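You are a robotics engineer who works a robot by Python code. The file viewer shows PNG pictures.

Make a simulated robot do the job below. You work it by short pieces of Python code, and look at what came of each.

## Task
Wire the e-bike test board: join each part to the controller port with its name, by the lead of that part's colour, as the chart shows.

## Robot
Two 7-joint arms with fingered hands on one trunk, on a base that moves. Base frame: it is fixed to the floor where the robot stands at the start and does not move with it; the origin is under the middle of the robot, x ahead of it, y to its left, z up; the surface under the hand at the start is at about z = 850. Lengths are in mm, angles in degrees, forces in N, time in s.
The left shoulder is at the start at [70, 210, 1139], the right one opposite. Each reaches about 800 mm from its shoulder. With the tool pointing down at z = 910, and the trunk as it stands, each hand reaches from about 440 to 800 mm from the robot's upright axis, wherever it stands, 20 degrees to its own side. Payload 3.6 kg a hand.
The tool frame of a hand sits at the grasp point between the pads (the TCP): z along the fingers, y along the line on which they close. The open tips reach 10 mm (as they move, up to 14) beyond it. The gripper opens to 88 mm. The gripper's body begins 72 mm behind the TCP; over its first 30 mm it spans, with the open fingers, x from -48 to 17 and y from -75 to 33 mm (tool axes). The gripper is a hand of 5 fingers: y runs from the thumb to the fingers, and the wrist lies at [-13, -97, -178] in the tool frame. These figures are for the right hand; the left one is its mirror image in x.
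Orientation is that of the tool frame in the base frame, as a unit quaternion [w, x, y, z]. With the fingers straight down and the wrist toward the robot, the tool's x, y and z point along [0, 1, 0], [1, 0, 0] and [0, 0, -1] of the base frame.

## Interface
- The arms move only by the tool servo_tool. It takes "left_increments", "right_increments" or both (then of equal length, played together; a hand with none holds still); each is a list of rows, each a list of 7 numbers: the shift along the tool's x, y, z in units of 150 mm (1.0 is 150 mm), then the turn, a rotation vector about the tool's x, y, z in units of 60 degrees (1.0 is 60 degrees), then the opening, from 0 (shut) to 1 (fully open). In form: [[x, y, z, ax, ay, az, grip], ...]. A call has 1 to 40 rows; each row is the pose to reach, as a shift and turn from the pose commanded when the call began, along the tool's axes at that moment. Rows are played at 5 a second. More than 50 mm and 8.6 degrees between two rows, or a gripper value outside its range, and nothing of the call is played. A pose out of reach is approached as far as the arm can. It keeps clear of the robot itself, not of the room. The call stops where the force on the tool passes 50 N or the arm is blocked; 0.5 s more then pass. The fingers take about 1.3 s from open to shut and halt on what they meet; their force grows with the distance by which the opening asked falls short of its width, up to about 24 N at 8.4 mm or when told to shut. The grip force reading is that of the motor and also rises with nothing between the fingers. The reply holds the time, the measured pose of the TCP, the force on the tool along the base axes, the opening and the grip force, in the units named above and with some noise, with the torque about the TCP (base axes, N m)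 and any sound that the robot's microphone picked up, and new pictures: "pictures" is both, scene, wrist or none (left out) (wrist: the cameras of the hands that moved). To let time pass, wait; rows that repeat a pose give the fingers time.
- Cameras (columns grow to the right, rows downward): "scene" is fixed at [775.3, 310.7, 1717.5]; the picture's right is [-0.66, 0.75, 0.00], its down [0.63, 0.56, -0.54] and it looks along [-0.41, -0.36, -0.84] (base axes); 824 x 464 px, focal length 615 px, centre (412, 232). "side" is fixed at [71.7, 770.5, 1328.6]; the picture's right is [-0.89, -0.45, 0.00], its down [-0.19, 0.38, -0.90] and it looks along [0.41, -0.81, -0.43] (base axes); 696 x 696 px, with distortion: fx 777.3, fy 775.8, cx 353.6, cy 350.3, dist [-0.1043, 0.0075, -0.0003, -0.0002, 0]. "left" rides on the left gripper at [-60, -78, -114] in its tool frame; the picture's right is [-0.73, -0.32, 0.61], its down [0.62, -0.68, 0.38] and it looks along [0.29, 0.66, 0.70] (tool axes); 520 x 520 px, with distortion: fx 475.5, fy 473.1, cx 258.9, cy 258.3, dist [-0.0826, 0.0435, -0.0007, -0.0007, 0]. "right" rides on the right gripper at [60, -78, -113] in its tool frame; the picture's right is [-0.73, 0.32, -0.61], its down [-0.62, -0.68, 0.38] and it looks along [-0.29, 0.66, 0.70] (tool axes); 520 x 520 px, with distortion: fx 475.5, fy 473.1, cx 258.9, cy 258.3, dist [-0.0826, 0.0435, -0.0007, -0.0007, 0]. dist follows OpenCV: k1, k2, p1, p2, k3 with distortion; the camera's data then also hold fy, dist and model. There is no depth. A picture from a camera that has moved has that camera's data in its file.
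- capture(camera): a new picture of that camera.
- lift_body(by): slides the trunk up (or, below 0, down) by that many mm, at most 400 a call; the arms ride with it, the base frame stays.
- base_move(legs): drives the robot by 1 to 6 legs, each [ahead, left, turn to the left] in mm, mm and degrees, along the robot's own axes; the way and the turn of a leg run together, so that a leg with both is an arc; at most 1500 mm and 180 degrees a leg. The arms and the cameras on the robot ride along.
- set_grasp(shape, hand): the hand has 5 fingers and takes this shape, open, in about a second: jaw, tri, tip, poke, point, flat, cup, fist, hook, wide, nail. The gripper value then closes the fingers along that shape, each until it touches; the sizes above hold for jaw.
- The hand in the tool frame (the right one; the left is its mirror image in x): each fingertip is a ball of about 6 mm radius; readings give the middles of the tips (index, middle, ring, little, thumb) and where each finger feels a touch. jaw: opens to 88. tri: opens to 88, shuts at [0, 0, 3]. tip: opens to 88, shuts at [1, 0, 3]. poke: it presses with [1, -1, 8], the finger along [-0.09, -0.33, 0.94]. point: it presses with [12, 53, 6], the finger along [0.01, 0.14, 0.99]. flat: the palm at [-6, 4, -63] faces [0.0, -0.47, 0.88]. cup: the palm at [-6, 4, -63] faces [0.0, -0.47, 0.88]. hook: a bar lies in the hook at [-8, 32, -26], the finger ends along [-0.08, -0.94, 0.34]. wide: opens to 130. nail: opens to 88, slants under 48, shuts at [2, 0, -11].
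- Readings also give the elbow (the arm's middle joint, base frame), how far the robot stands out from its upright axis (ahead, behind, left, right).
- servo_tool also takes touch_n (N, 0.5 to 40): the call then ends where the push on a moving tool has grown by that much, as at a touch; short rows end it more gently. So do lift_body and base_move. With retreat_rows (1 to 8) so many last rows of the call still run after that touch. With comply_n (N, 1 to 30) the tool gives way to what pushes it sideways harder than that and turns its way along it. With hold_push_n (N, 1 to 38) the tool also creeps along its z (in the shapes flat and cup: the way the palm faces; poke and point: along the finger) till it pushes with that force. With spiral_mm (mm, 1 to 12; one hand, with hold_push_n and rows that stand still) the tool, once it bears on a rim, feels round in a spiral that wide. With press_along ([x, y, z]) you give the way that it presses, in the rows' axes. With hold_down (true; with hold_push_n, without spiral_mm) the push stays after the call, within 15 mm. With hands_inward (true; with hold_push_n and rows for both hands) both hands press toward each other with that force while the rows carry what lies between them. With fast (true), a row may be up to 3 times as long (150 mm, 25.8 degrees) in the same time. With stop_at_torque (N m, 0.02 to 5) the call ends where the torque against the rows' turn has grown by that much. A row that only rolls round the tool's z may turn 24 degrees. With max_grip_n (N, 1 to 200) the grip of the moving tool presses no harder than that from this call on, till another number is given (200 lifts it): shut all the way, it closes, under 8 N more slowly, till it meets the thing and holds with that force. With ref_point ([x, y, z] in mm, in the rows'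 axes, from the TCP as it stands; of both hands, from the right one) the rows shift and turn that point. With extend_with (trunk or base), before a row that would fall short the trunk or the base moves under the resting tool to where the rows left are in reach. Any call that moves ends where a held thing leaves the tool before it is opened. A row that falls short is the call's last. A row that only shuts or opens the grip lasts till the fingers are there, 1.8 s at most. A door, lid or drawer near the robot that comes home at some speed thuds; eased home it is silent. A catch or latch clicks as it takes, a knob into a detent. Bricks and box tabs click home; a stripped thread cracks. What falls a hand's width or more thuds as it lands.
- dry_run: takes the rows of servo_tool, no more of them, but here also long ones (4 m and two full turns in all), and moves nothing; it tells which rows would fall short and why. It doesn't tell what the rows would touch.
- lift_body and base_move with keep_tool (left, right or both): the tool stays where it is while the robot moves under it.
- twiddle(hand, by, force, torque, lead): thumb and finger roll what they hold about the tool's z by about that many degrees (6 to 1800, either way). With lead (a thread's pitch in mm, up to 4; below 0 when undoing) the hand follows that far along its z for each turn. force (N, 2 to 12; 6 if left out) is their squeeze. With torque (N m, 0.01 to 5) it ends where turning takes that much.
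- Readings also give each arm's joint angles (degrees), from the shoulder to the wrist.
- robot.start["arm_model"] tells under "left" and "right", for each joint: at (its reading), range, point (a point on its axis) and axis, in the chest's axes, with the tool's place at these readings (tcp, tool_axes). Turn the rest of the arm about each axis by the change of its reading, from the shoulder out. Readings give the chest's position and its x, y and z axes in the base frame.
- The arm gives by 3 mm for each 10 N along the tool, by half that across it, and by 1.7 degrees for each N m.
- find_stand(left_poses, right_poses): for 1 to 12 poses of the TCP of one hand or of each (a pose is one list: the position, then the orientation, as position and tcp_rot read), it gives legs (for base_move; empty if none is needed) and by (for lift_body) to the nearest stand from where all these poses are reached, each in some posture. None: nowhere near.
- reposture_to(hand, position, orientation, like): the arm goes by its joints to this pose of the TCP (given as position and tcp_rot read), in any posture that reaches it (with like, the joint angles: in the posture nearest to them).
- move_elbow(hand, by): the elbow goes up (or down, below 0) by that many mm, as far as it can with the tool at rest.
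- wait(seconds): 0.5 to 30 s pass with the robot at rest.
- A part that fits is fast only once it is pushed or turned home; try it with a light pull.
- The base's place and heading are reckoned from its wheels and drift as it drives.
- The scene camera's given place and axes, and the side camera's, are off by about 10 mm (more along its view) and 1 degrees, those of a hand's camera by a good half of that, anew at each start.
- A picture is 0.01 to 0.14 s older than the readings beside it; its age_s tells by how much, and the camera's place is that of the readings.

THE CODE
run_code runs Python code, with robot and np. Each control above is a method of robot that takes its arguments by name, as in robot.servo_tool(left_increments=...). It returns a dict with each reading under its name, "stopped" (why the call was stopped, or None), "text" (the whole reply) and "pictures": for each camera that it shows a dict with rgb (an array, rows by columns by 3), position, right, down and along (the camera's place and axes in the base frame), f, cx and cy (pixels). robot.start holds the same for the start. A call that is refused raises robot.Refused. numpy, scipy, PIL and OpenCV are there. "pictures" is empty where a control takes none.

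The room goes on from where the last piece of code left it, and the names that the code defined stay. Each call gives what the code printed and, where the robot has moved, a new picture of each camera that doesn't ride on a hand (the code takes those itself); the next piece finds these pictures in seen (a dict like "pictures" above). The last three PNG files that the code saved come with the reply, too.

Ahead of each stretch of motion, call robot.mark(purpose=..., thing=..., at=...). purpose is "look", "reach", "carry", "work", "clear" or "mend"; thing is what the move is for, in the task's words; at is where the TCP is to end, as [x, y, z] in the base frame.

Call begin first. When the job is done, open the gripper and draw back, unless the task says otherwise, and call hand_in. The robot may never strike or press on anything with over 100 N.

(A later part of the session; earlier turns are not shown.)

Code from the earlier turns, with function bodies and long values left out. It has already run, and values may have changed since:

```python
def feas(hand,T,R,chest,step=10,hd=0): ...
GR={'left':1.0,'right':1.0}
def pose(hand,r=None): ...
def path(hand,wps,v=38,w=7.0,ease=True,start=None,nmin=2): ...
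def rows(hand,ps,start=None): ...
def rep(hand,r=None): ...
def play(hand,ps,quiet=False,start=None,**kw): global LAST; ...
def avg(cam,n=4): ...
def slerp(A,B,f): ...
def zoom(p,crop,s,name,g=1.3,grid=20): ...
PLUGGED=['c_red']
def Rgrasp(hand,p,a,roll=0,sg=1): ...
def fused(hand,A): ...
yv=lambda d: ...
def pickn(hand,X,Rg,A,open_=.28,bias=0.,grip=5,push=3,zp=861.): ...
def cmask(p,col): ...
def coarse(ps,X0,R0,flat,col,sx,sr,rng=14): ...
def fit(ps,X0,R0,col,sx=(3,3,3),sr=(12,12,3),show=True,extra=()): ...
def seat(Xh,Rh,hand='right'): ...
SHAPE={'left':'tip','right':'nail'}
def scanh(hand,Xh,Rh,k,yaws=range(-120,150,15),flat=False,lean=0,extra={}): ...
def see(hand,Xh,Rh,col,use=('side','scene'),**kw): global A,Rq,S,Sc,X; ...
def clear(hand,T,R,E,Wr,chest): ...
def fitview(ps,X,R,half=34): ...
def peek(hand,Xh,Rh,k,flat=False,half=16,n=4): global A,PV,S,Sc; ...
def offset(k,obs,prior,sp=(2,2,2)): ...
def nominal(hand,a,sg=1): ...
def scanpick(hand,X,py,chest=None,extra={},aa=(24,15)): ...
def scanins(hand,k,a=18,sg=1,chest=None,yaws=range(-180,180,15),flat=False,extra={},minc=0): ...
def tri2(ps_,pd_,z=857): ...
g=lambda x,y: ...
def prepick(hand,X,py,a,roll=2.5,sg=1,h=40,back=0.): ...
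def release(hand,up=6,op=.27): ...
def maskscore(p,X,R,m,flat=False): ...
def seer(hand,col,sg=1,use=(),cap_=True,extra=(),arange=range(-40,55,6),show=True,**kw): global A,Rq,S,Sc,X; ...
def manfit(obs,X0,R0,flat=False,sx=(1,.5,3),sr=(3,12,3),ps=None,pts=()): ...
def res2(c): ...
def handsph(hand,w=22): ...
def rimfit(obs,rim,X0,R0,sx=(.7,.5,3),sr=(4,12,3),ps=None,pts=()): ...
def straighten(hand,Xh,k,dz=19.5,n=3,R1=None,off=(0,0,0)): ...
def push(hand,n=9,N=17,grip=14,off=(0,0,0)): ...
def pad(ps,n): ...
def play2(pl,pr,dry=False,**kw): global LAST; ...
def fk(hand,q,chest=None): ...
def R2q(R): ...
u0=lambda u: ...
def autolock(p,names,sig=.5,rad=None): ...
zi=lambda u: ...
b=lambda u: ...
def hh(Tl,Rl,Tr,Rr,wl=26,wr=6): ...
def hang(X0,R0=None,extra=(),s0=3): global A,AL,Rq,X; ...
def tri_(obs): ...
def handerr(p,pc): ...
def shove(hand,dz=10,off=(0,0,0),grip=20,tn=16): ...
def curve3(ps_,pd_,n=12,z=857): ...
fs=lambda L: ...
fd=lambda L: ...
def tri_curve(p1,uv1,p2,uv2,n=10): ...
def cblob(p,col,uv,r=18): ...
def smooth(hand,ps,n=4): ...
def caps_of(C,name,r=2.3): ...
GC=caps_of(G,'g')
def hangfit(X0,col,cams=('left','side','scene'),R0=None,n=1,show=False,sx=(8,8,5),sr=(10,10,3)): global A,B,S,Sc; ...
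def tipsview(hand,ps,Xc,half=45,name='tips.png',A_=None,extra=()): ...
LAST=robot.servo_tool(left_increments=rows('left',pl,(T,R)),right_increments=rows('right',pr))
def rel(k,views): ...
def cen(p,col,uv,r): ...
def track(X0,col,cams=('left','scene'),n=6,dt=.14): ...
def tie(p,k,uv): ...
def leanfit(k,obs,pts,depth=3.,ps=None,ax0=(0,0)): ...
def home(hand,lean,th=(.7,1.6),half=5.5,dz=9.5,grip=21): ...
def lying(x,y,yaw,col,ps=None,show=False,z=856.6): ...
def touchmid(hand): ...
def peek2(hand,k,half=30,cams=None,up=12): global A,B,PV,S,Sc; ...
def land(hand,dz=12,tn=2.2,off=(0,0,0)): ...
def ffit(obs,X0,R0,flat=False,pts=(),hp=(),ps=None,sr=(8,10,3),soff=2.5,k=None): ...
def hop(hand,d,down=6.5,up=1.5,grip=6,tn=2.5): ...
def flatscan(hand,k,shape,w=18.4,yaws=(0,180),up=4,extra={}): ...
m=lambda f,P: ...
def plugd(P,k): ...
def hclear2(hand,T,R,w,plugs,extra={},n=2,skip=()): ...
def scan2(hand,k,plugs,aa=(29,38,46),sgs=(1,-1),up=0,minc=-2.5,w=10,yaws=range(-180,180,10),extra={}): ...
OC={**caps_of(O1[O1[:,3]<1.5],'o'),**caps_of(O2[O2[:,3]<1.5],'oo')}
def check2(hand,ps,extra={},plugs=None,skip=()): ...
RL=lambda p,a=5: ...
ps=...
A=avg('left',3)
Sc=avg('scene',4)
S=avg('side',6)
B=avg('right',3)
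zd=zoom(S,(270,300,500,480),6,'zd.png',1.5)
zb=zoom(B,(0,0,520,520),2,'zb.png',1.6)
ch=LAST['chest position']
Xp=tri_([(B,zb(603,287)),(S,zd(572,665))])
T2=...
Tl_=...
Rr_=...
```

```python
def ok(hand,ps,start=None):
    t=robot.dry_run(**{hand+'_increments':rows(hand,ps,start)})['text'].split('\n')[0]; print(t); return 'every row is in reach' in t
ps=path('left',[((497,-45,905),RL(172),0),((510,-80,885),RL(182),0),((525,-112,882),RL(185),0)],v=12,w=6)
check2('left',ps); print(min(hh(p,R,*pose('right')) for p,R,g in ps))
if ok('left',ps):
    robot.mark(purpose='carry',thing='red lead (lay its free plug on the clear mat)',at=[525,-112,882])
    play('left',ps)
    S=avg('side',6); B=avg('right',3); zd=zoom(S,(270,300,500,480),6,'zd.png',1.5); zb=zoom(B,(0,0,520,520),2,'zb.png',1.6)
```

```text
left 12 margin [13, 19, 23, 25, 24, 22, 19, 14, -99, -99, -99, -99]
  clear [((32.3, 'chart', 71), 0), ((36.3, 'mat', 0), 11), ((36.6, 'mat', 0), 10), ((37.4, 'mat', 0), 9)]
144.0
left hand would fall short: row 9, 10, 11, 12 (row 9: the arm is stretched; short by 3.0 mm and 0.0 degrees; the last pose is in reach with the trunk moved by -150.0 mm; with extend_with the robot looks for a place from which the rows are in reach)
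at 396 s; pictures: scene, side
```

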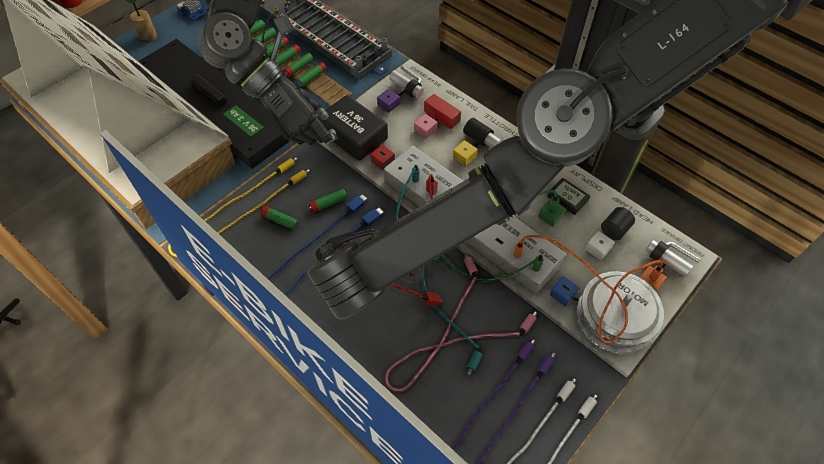

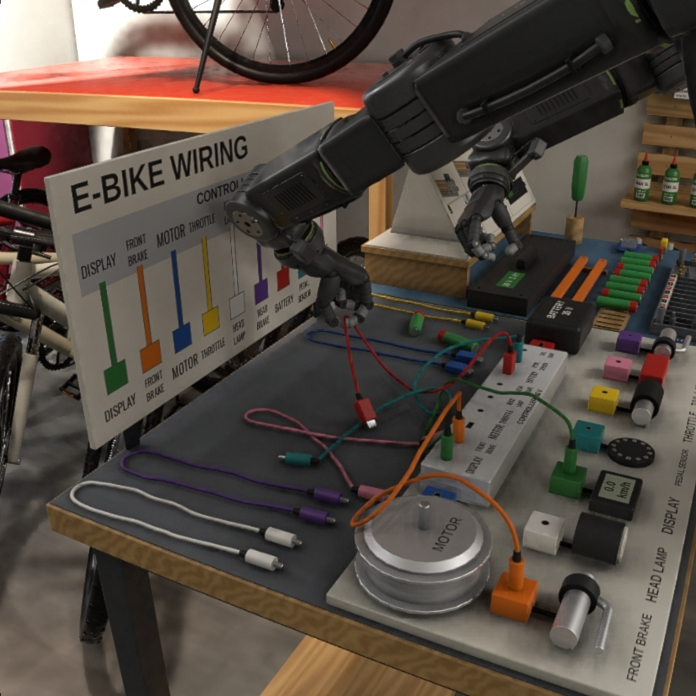

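```python
ps=path('left',[((497,-45,905),RL(170,-3),0),((510,-80,885),RL(180,-11),0),((525,-114,882),RL(183,-15),0)],v=12,w=6)
check2('left',ps); print(min(hh(p,R,*pose('right')) for p,R,g in ps))
if ok('left',ps):
    robot.mark(purpose='carry',thing='red lead (lay its free plug on the clear mat)',at=[525,-114,882])
    play('left',ps)
    S=avg('side',6); B=avg('right',3); zd=zoom(S,(270,300,500,480),6,'zd.png',1.5); zb=zoom(B,(0,0,520,520),2,'zb.png',1.6)
```

```text
left 12 margin [15, 23, 28, 31, 31, 30, 29, 28, 26, 23, 21, 20]
  clear [((35.1, 'mat', 0), 11), ((35.3, 'chart', 71), 0), ((35.5, 'mat', 0), 10), ((36.2, 'mat', 0), 9)]
129.3
every row is in reach
t 399.4 left pos [522.4, -112.7, 884.2] F [0.3, 0.3, -0.1] M [0.02, -0.02, 0.0] w 0.2 gf 12.0 q [53.3, -0.6, -94.2, 47.2, -98.2, 25.7, 129.7] chest 1386.0 stopped None
   > left joints allow a turn about the tool's z of: [20.0, 0.0]
at 399 s; pictures: scene, side, zd.png, zb.png
```

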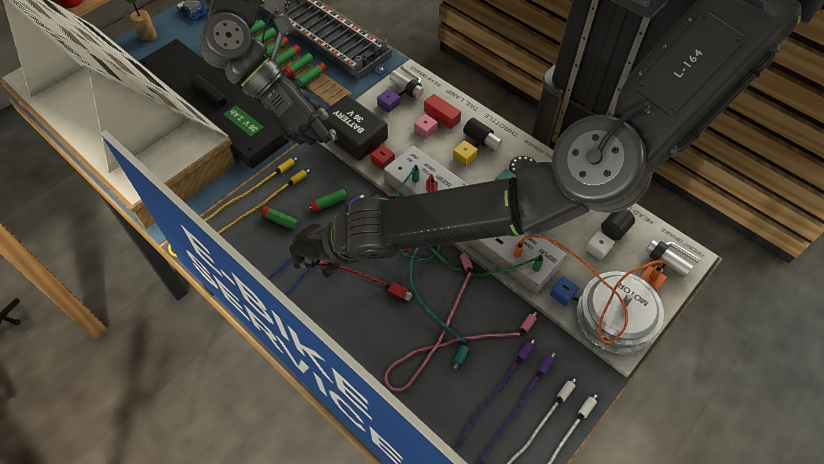

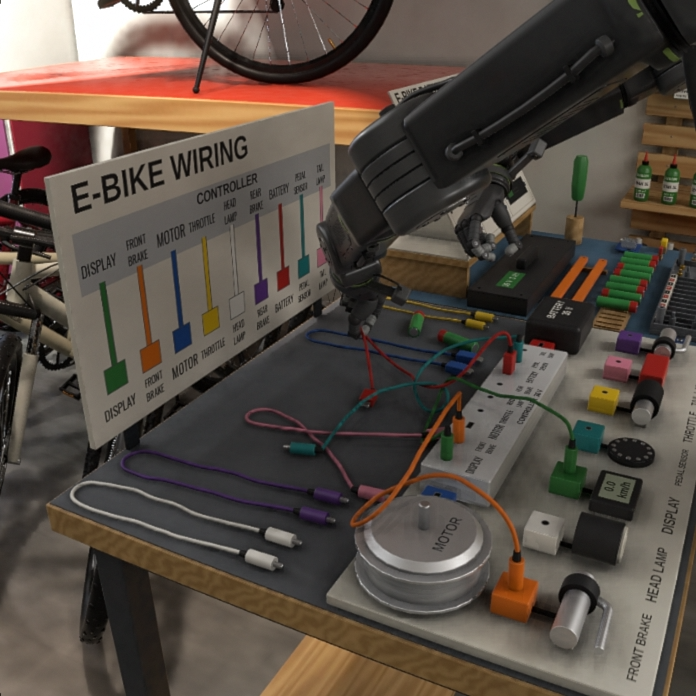

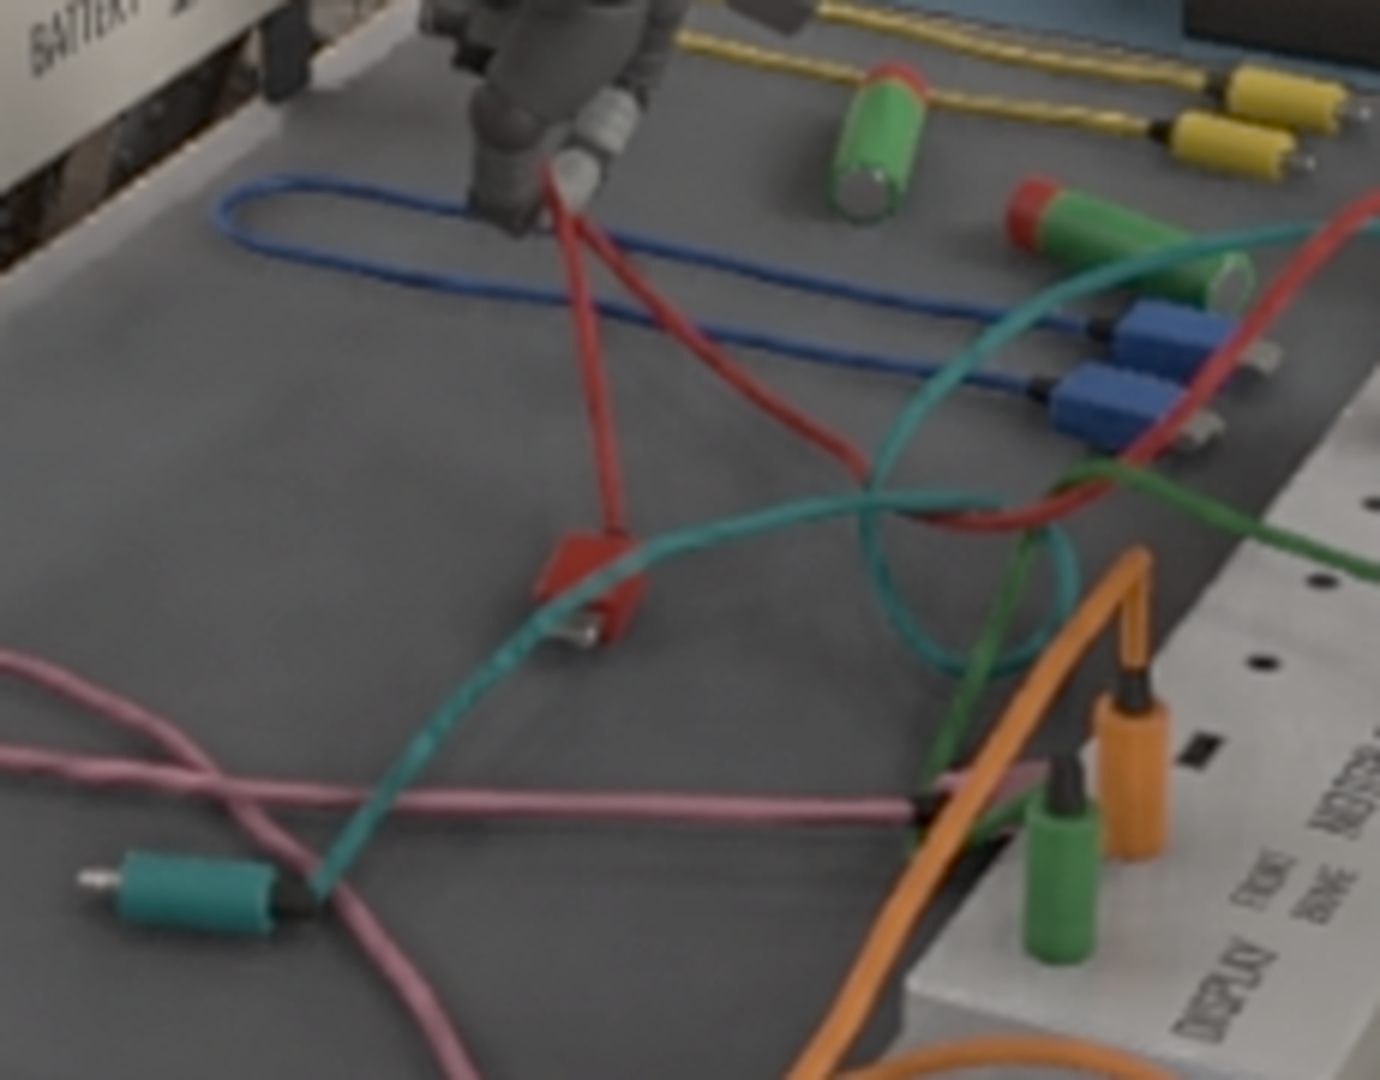

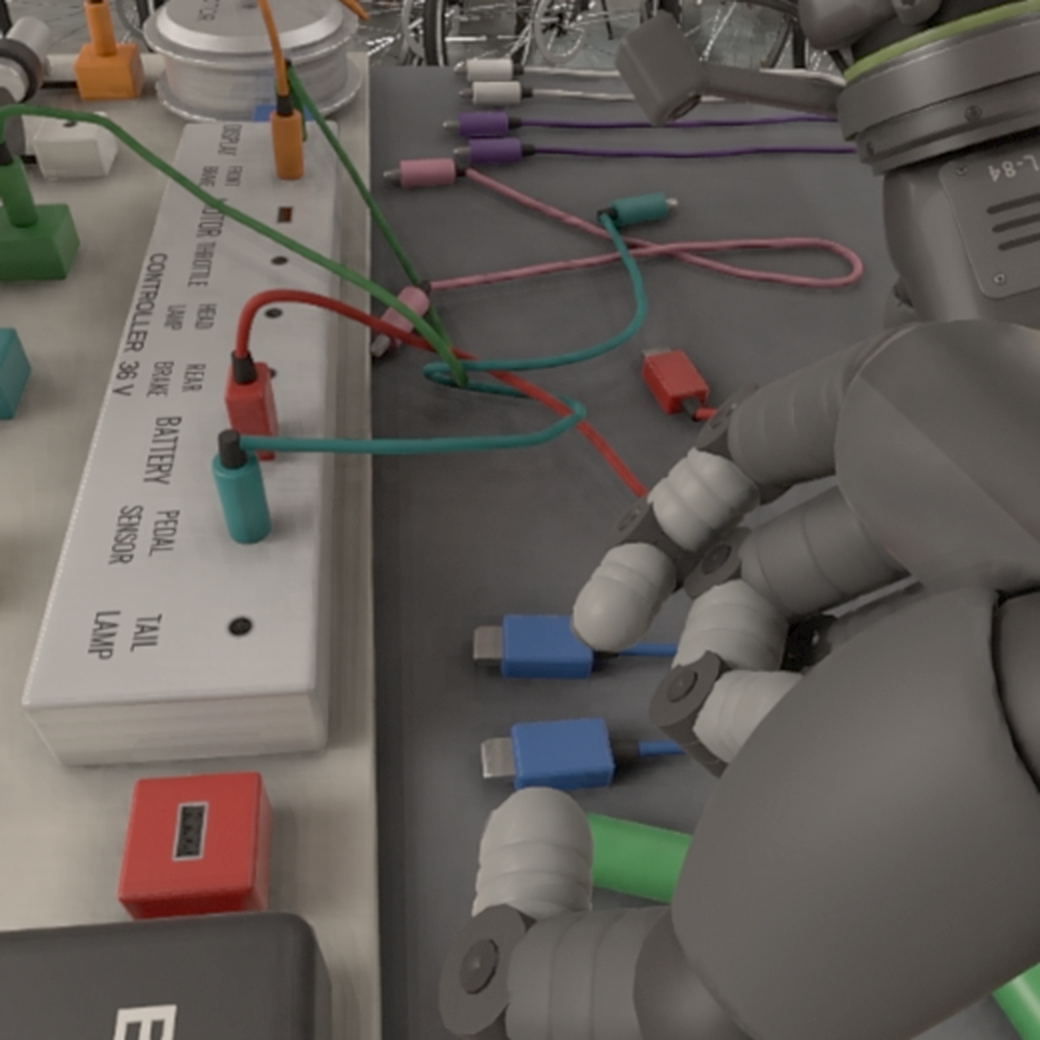

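```python
T,R=pose('left')
ps=[(T,R,.3)]+path('left',[(T+[-3,3,35],R,.3),((470,-10,990),RL(188,-5),.3),((395,135,1020),RL(198,8),.3)],v=34,w=6)
ps=[(p,R_,.3) for p,R_,g in ps]
check2('left',ps,OC)
if ok('left',ps):
    robot.mark(purpose='clear',thing='red lead',at=[395,135,1020])
    play('left',ps)
    robot.mark(purpose='reach',thing='red lead (free plug)',at=[462,-3,862])
    LAST=robot.set_grasp(shape='tip',hand='right'); SHAPE['right']='tip'; GR['right']=1.; rep('right')
    S=avg('side',6); B=avg('right',3); A=avg('left',3); Sc=avg('scene',6)
    zs=zoom(Sc,(320,160,520,380),5,'zs.png',1.5); za=zoom(A,(0,0,520,520),2,'za.png',1.6); zb=zoom(B,(0,0,520,520),2,'zb.png',1.6)
```

```text
left 13 margin [22, 24, 28, 34, 40, 45, 46, 44, 42, 38, 34, 32, 31]
  clear [((37.3, 'mat', 0), 0), ((48.6, 'mat', 0), 1), ((70.4, 'mat', 0), 2), ((89.3, 'mat', 0), 3)]
every row is in reach
t 403.6 left pos [395.9, 136.2, 1019.7] F [-0.4, 0.0, 0.2] M [-0.01, 0.0, 0.02] w 27.1 gf 0.0 q [59.6, 58.5, -90.0, 112.1, -91.4, 39.8, 154.0] chest 1387.3 stopped None
   > left joints allow a turn about the tool's z of: [340.0, -10.0]
t 404.5 right pos [358.3, -240.4, 983.5] F [0.1, 0.1, -0.5] M [-0.01, 0.01, -0.01] w 83.3 gf 0.1 q [36.6, 61.6, -67.6, 87.3, 123.0, -63.9, -52.5] chest 1387.3 stopped None
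at 405 s; pictures: scene, side, zs.png, za.png, zb.png
```

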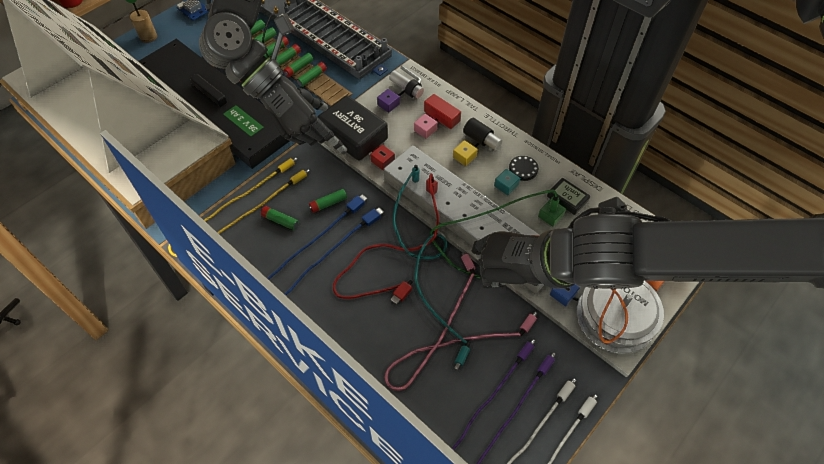

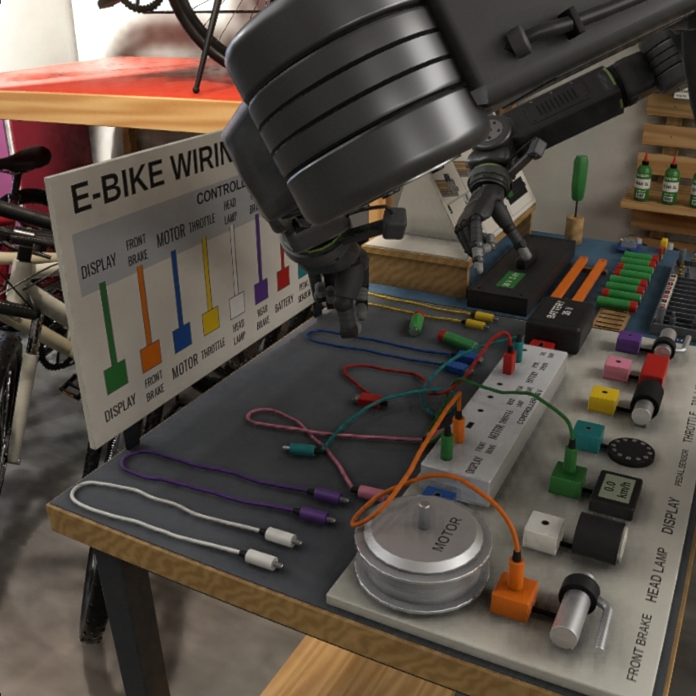

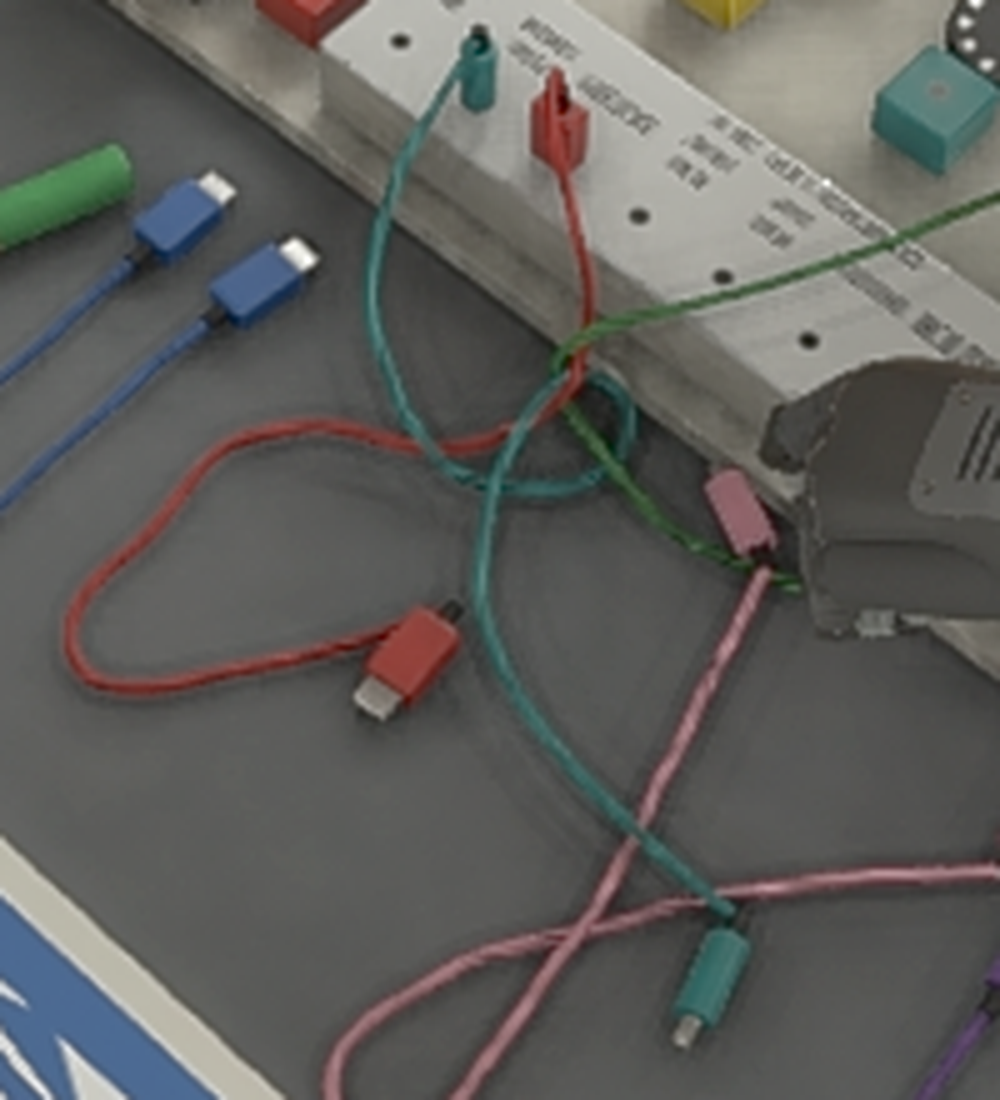

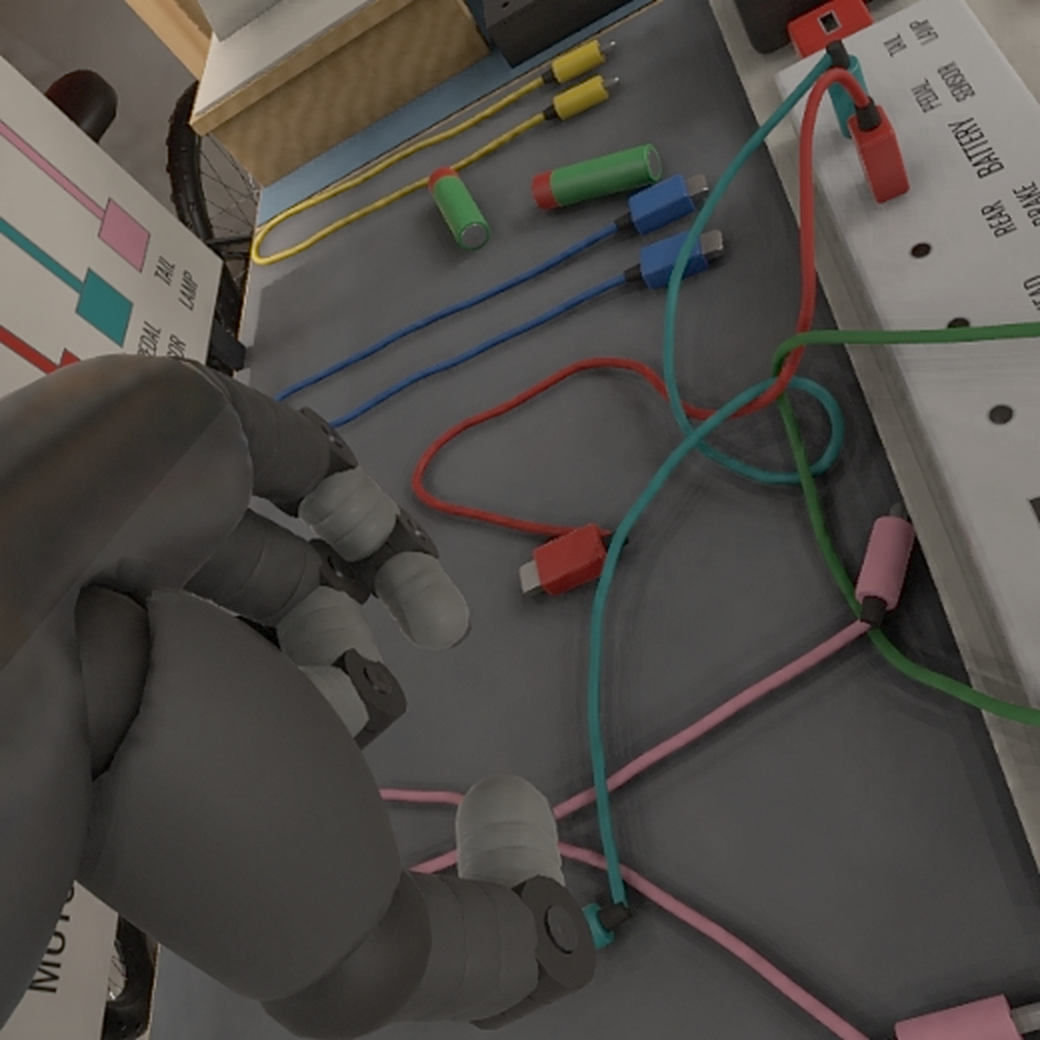

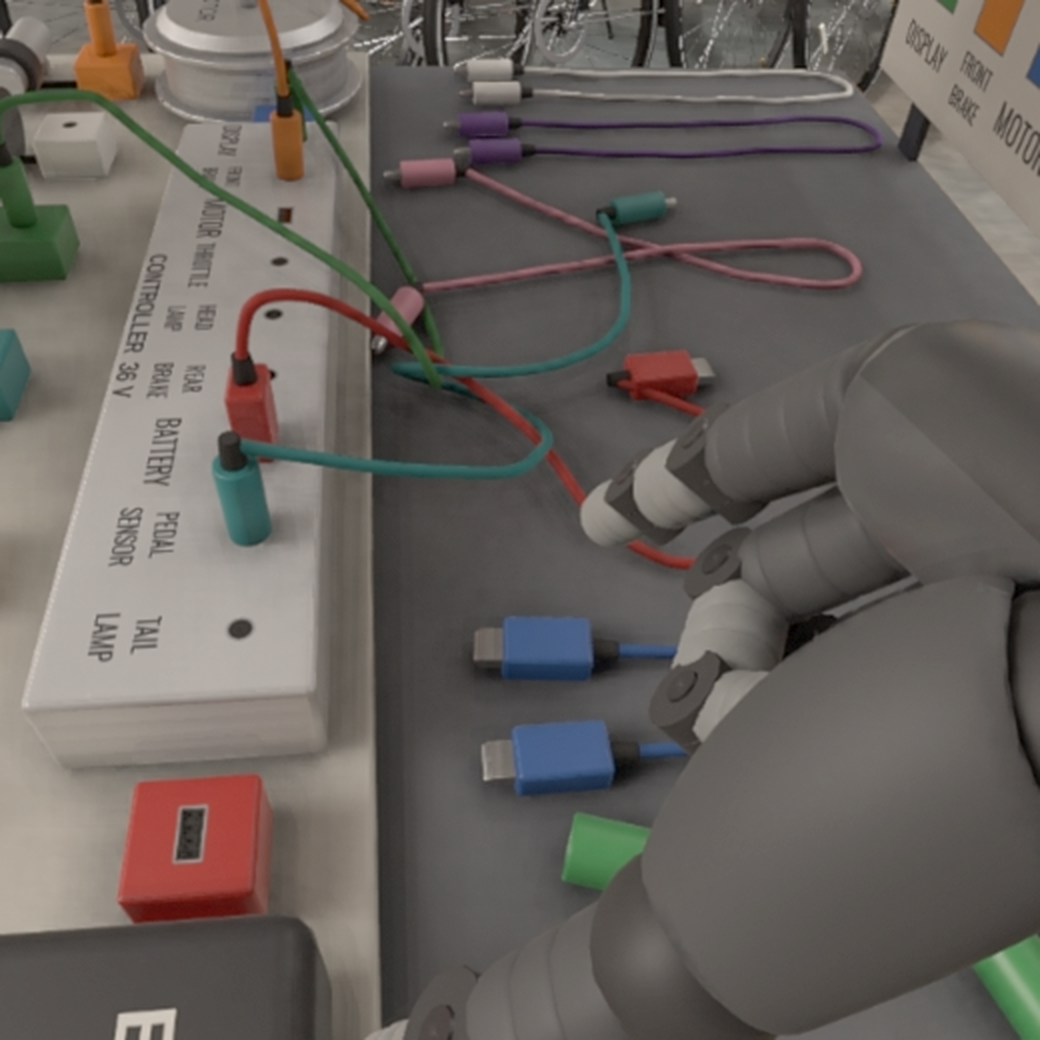

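```python
X,yw=lying(456,3,0,'red',[A,B,Sc],show=True); print(X,yw)
T2=tri_curve(A,m(za,[(770,385),(700,435),(650,495),(610,570),(597,670),(598,770),(618,900)]),B,m(zb,[(440,371),(520,369),(590,352),(622,320),(627,280),(618,240),(606,215)]),10); print(T2)
T1=tri_curve(A,m(za,[(830,60),(750,150),(700,220),(672,300),(672,380),(700,445),(770,478),(825,468)]),Sc,m(zs,[(465,60),(420,130),(380,220),(372,310),(400,400),(450,470),(530,492),(600,470)]),10); print(T1)
ch=LAST['chest position']
for h in('right','left'):
  for a in(20,30,37,45):
    print(h,a,[(py,int(feas(h,np.array([X[0],X[1],861.]),Rgrasp(h,yv(py),a,0,1),ch,10)[0])) for py in(-45,-30,-15,0,15,30,45,60)])
```

```text
autofit [ 0.2 -4.4 -3.1 -6.4  0.5 -2.2] n [13, 9, 13] medres 0.65 X [452.9  -1.4 856.4] axis [ 1.   0.1 -0. ] tip [475.8   1.2 856.1]
[452.9  -1.4 856.4] 6.409759587798807
[[356.6 -25.8 881.2   0. ]
 [378.4 -21.6 877.6   0. ]
 [399.1 -12.6 873.6   0.1]
 [417.9   0.5 868.5   0.1]
 [432.2  19.5 867.1   0.1]
 [440.1  41.6 863.8   0.1]
 [446.   63.3 860.1   0. ]
 [445.7  88.6 866.7   0.2]
 [451.8 104.9 851.1   0. ]
 [458.9 121.3 832.3   0. ]]
[[ 299.4 -117.3  924.6    5. ]
 [ 316.7 -113.5  919.1    0. ]
 [ 336.5 -109.2  911.     0.2]
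 [ 356.5 -103.3  900.6    0.3]
 [ 373.3  -90.4  890.2    0.2]
 [ 385.8  -71.8  880.1    0.2]
 [ 392.2  -50.5  868.9    0.2]
 [ 388.   -24.5  862.8    0.1]
 [ 373.1  -19.7  841.3    1.5]
 [ 354.1  -43.8  794.5    0.1]]
right 20 [(-45, -99), (-30, -99), (-15, -1), (0, 2), (15, 4), (30, 7), (45, 14), (60, 22)]
right 30 [(-45, -99), (-30, -99), (-15, -2), (0, 0), (15, 5), (30, 14), (45, 22), (60, 29)]
right 37 [(-45, -99), (-30, -99), (-15, -4), (0, 1), (15, 7), (30, 16), (45, 25), (60, 35)]
right 45 [(-45, -99), (-30, -99), (-15, -5), (0, 1), (15, 11), (30, 21), (45, 30), (60, 32)]
left 20 [(-45, 15), (-30, 8), (-15, 4), (0, 1), (15, -1), (30, -99), (45, -99), (60, -99)]
left 30 [(-45, 21), (-30, 12), (-15, 5), (0, 0), (15, -2), (30, -99), (45, -99), (60, -99)]
left 37 [(-45, 27), (-30, 17), (-15, 8), (0, 0), (15, -4), (30, -99), (45, -99), (60, -99)]
left 45 [(-45, 29), (-30, 20), (-15, 11), (0, 0), (15, -6), (30, -99), (45, -99), (60, -99)]
at 405 s; pictures: fit.png
```

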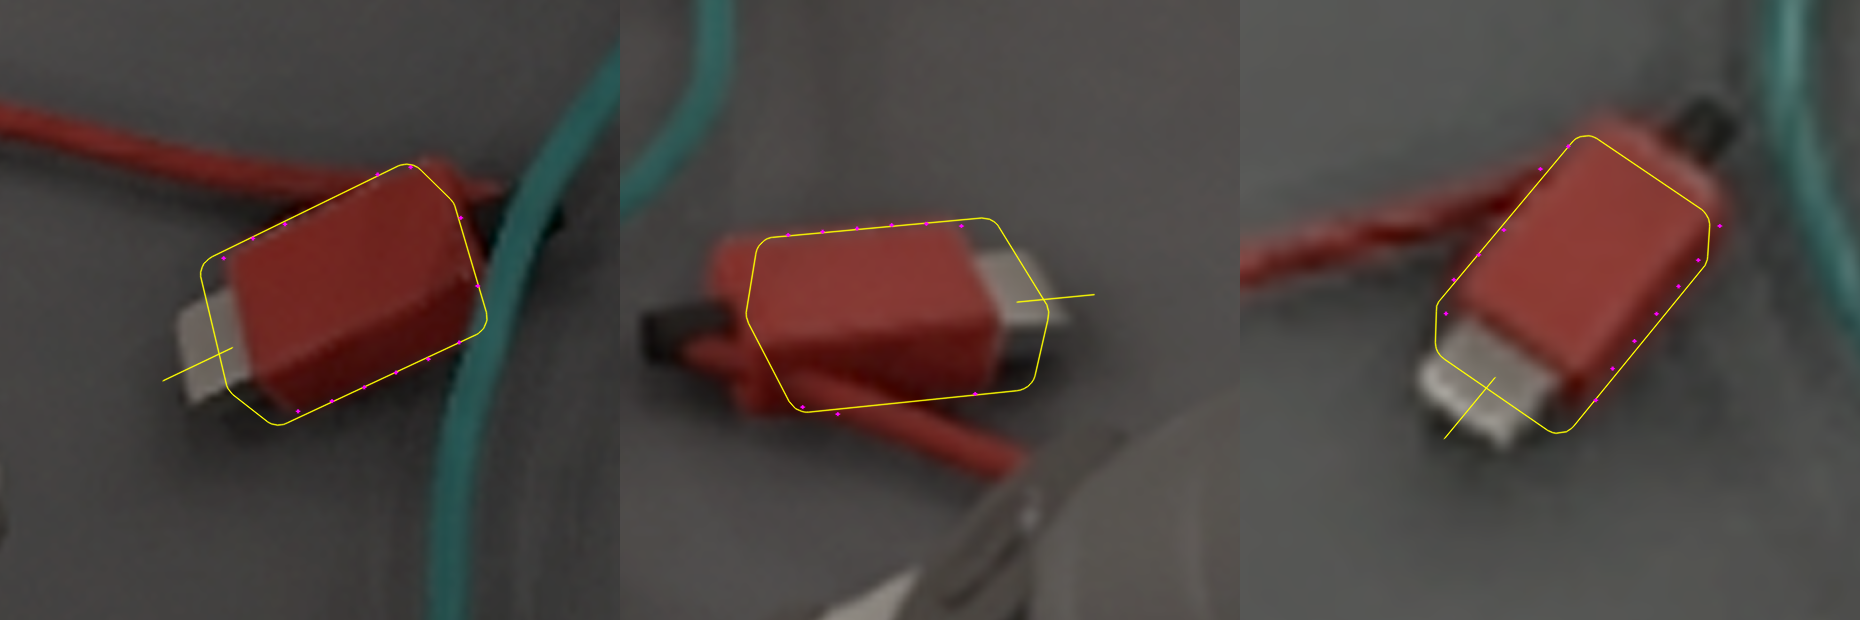

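```python
X,yw=lying(449.5,-1.8,6.4,'red',[A,B,Sc],show=True); print(X,yw)
Rc=tri_curve(A,m(za,[(600,537),(540,528),(480,515),(440,505),(418,485)]),Sc,m(zs,[(455,608),(390,630),(300,657),(200,680),(130,690),(80,670)]),10)
u=yv(yw); v_=yv(yw+90); print(np.c_[(Rc[:,:3]-X)@u,(Rc[:,:3]-X)@v_,Rc[:,2:]])
R1c=tri_curve(A,m(za,[(835,75),(810,140),(805,300),(785,385),(720,413)]),Sc,m(zs,[(555,75),(570,190),(590,290),(575,390),(510,435),(430,445)]),8); print(R1c)
ex={**caps_of(T2[:7],'t2'),**caps_of(T1[:8],'t1'),**caps_of(R1c[R1c[:,3]<1.5],'r1'),**GC}
PT=np.array([.3,0,2.8])
for py,a in((6,20),(6,25),(6,30),(6,35),(20,38),(30,44),(40,48),(50,48)):
    R=Rgrasp('right',yv(py),a,0,-1); T=np.array([X[0],X[1],857.])-R@PT
    print(py,a,int(feas('right',T,R,ch,15)[0]),hclear2('right',T,R,22,PLUGGED,ex,4,('mat',)),hh(*pose('left'),T,R))
```

```text
autofit [ 0.2  0.2 -0.7 -0.1 -0.1  0.4] n [17, 19, 23] medres 1.1 X [448.8  -1.7 856.4] axis [1.  0.1 0. ] tip [471.7   0.9 856.4]
[448.8  -1.7 856.4] 6.469693152515949
[[-15.7   4.5 868.2   0.8]
 [-10.2   4.5 875.1   0. ]
 [  2.4 -11.9 861.2   0. ]
 [ 12.8 -22.5 855.8   0. ]
 [ 24.1 -35.2 848.9   0. ]
 [ 33.5 -43.3 848.2   0. ]
 [ 43.6 -52.4 846.8   0. ]
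 [ 51.6 -57.8 850.2   0. ]
 [ 60.8 -68.7 849.3   0.1]
 [ 64.9 -76.5 854.5   0.1]]
[[301.7 -77.1 948.9   0.1]
 [312.9 -64.2 944.3   0.2]
 [320.7 -53.8 934.    0.2]
 [327.3 -43.3 922.4   0.2]
 [333.9 -32.4 910.7   0.2]
 [343.7 -25.6 895.7   0.1]
 [356.3 -18.2 887.2   0.1]
 [377.1 -27.3 875.2   0. ]]
6 20 48 [(-2.4, 't24', 3), (-0.8, 't23', 3), (10.6, 't25', 3), (20.8, 't22', 5)] 124.4
6 25 49 [(-3.6, 't24', 3), (-1.9, 't23', 3), (10.6, 't25', 3), (19.3, 't22', 6)] 122.5
6 30 50 [(-4.7, 't24', 3), (-3.0, 't23', 3), (10.6, 't25', 3), (11.4, 't11', 75)] 121.4
6 35 50 [(-5.7, 't24', 3), (-4.0, 't23', 5), (-0.4, 't11', 78), (0.7, 't10', 79)] 120.7
20 38 50 [(-8.8, 't23', 3), (-7.6, 't24', 3), (8.9, 't22', 6), (13.3, 't12', 75)] 122.1
30 44 36 [(-7.1, 't23', 3), (-2.4, 't24', 2), (2.2, 't22', 6), (8.2, 't21', 10)] 126.8
40 48 26 [(-6.7, 't23', 5), (-3.5, 't22', 6), (1.4, 't24', 2), (1.9, 't21', 9)] 133.0
50 48 26 [(-8.8, 't23', 5), (-7.4, 't22', 6), (-0.4, 't21', 9), (4.2, 't24', 1)] 137.0
at 405 s; pictures: fit.png
```

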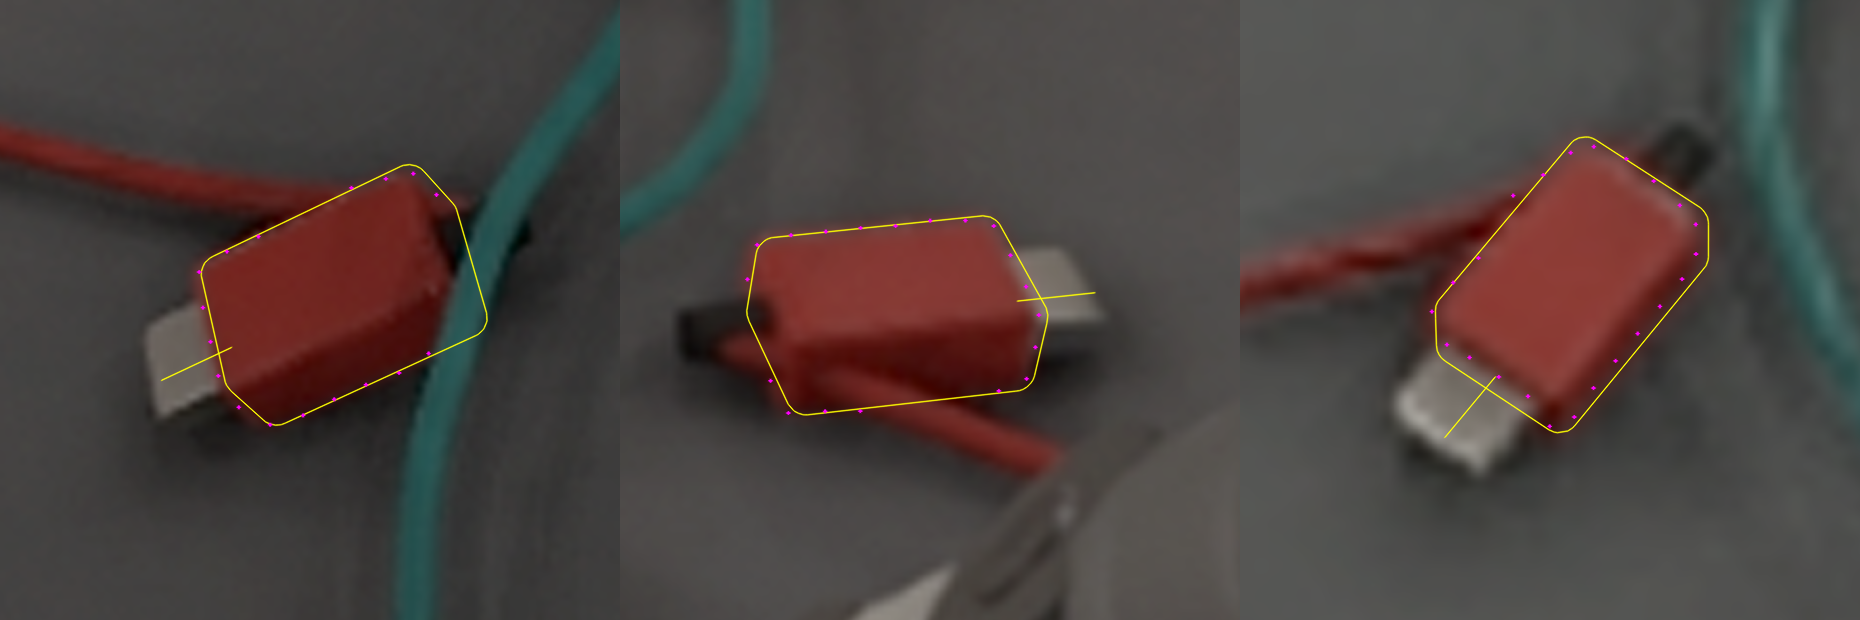

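```python
Rg=Rgrasp('right',yv(yw),22,0,-1); Pp=np.array([X[0],X[1],857.])+u*10+v_*1.5; Tg=Pp-Rg@PT
ps=path('right',[((430,-80,950),slerp(pose('right')[1],Rg,.75),.4),(Tg+[0,0,32],Rg,.28)],v=30,w=7)
check2('right',ps,ex)
if ok('right',ps):
    play('right',ps)
    B=avg('right',3); A=avg('left',3); Sc=avg('scene',4)
    X2,yw2=lying(X[0],X[1],yw,'red',[B],show=False); print(X2,yw2,fused('right',B)[0],Tg+[0,0,32])
    tipsview('right',[B,A,Sc],X+[0,0,10],half=45,A_=B,extra=[X+[0,0,6]]); print(LAST['right_fingertips'])
```

```text
right 12 margin [26, 33, 39, 39, 40, 45, 45, 47, 47, 50, 52, 50]
  clear [((22.6, 't24', 0), 11), ((26.3, 't23', 0), 10), ((38.6, 't23', 0), 9), ((49.4, 'stand2', 71), 0)]
every row is in reach
t 408.2 right pos [459.2, 1.1, 891.5] F [0.4, 0.4, 0.0] M [-0.01, -0.05, -0.02] w 22.4 gf 0.0 q [40.4, 27.2, -80.7, 83.6, 60.9, -30.6, -53.2] chest 1387.3 stopped None
   > right joints allow a turn about the tool's z of: [70.0, -120.0]
autofit [ 0.7  0.   0.4  0.5 -0.1  0.2] n [39] medres 0.29 X [449.2  -1.7 855.9] axis [1.  0.1 0. ] tip [472.1   0.7 855.9]
[449.2  -1.7 855.9] 5.938083037346565 [459.    1.5 891.9] [457.8   0.8 891.7]
[[0.5, 19.7, 2.8], [-7.0, -3.1, -40.1], [-21.2, -6.5, -46.1], [-31.2, -6.9, -52.1], [-0.2, -18.6, 2.8]]
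at 408 s; pictures: scene, side, tips.png
```

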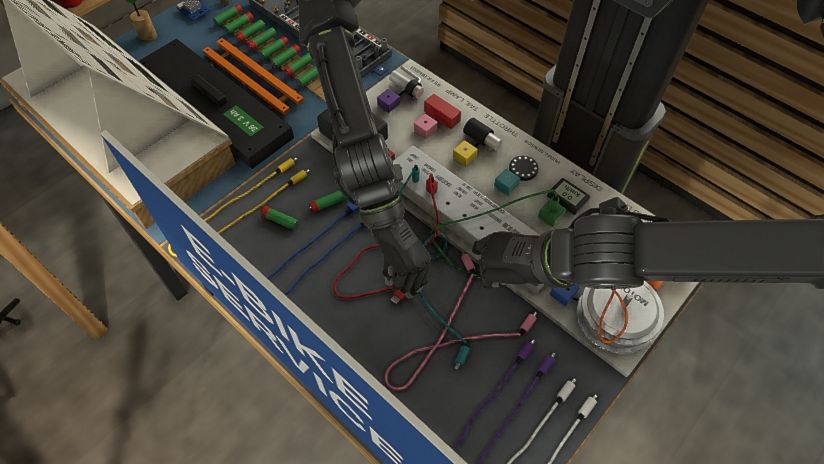

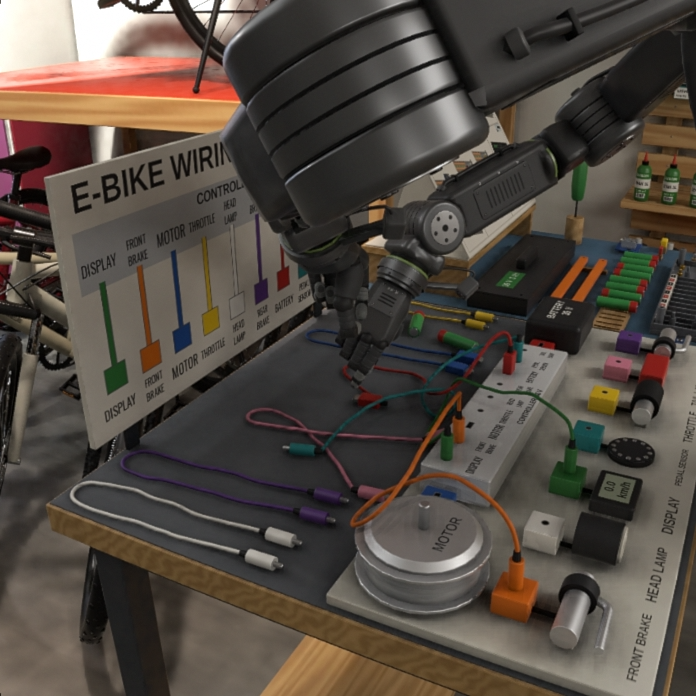

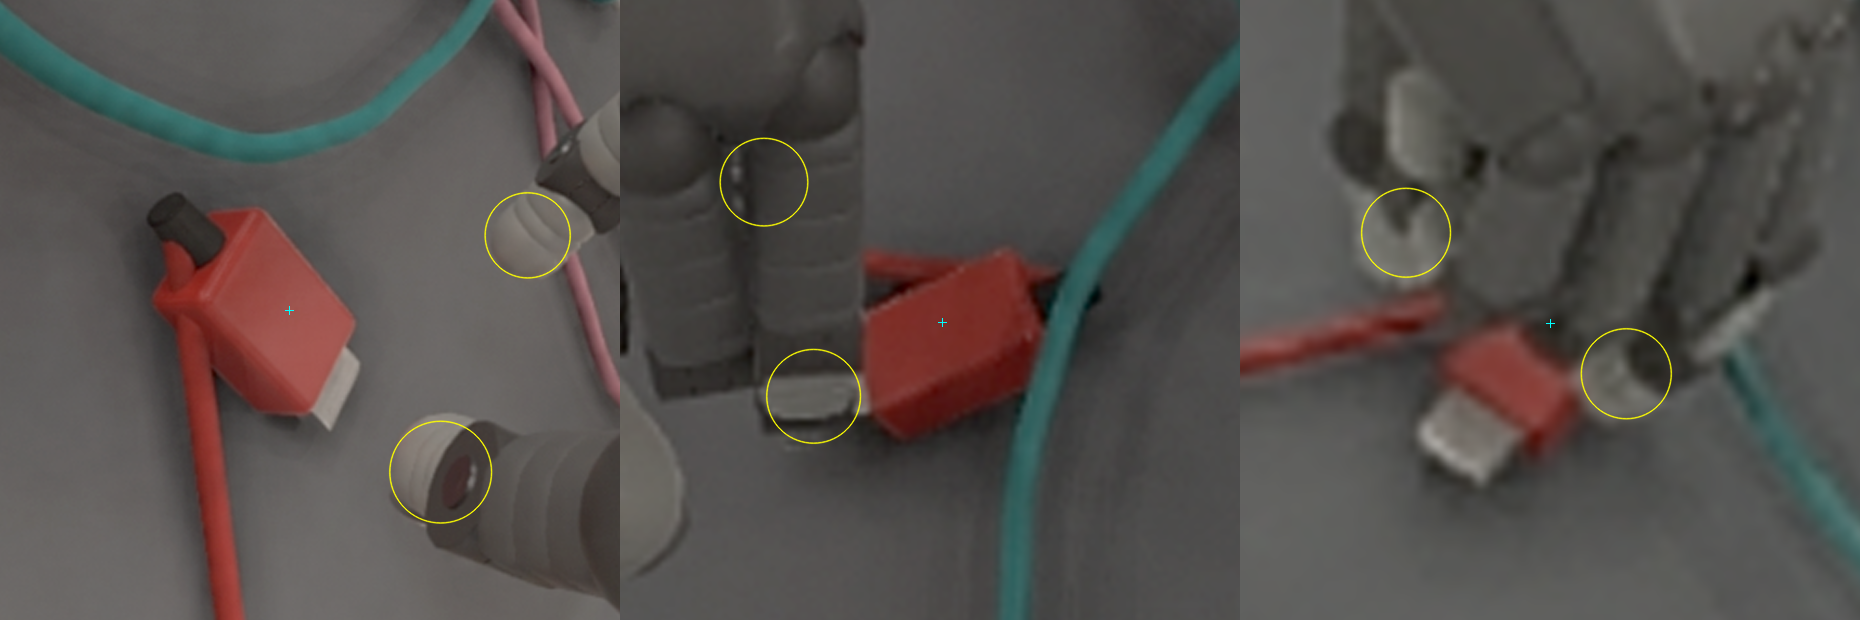

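```python
st=fused('right',B); Xm=np.array([449.1,-1.7,857.2])
T1_=Xm+u*11.5+v_*1.5-Rg@PT; T2_=Xm-u*1.5+v_*.8-Rg@PT
ps=path('right',[(T1_+[0,0,12],Rg,.28),(T1_,Rg,.28)],v=11,start=st)+[(T1_+(T2_-T1_)*f,Rg,.28) for f in(.35,.75,1,1)]
play('right',ps,start=st)
B=avg('right',3); A=avg('left',3); Sc=avg('scene',4)
tipsview('right',[B,A,Sc],X+[0,0,4],half=38,A_=B,extra=[X+[0,0,6]]); print(LAST['right_fingertips'])
```

```text
t 410.1 right pos [446.3, -1.4, 861.2] F [0.5, -0.4, 1.6] M [-0.04, -0.02, 0.07] w 23.6 gf 0.0 q [37.8, 26.0, -81.9, 79.5, 61.0, -26.8, -56.7] chest 1387.3 stopped None
   > right joints allow a turn about the tool's z of: [70.0, -120.0]
[[0.5, 19.7, 2.8], [-7.0, -3.1, -40.1], [-21.2, -6.5, -46.1], [-31.2, -6.9, -52.1], [-0.8, -19.4, 3.1]]
at 410 s; pictures: scene, side, tips.png
```

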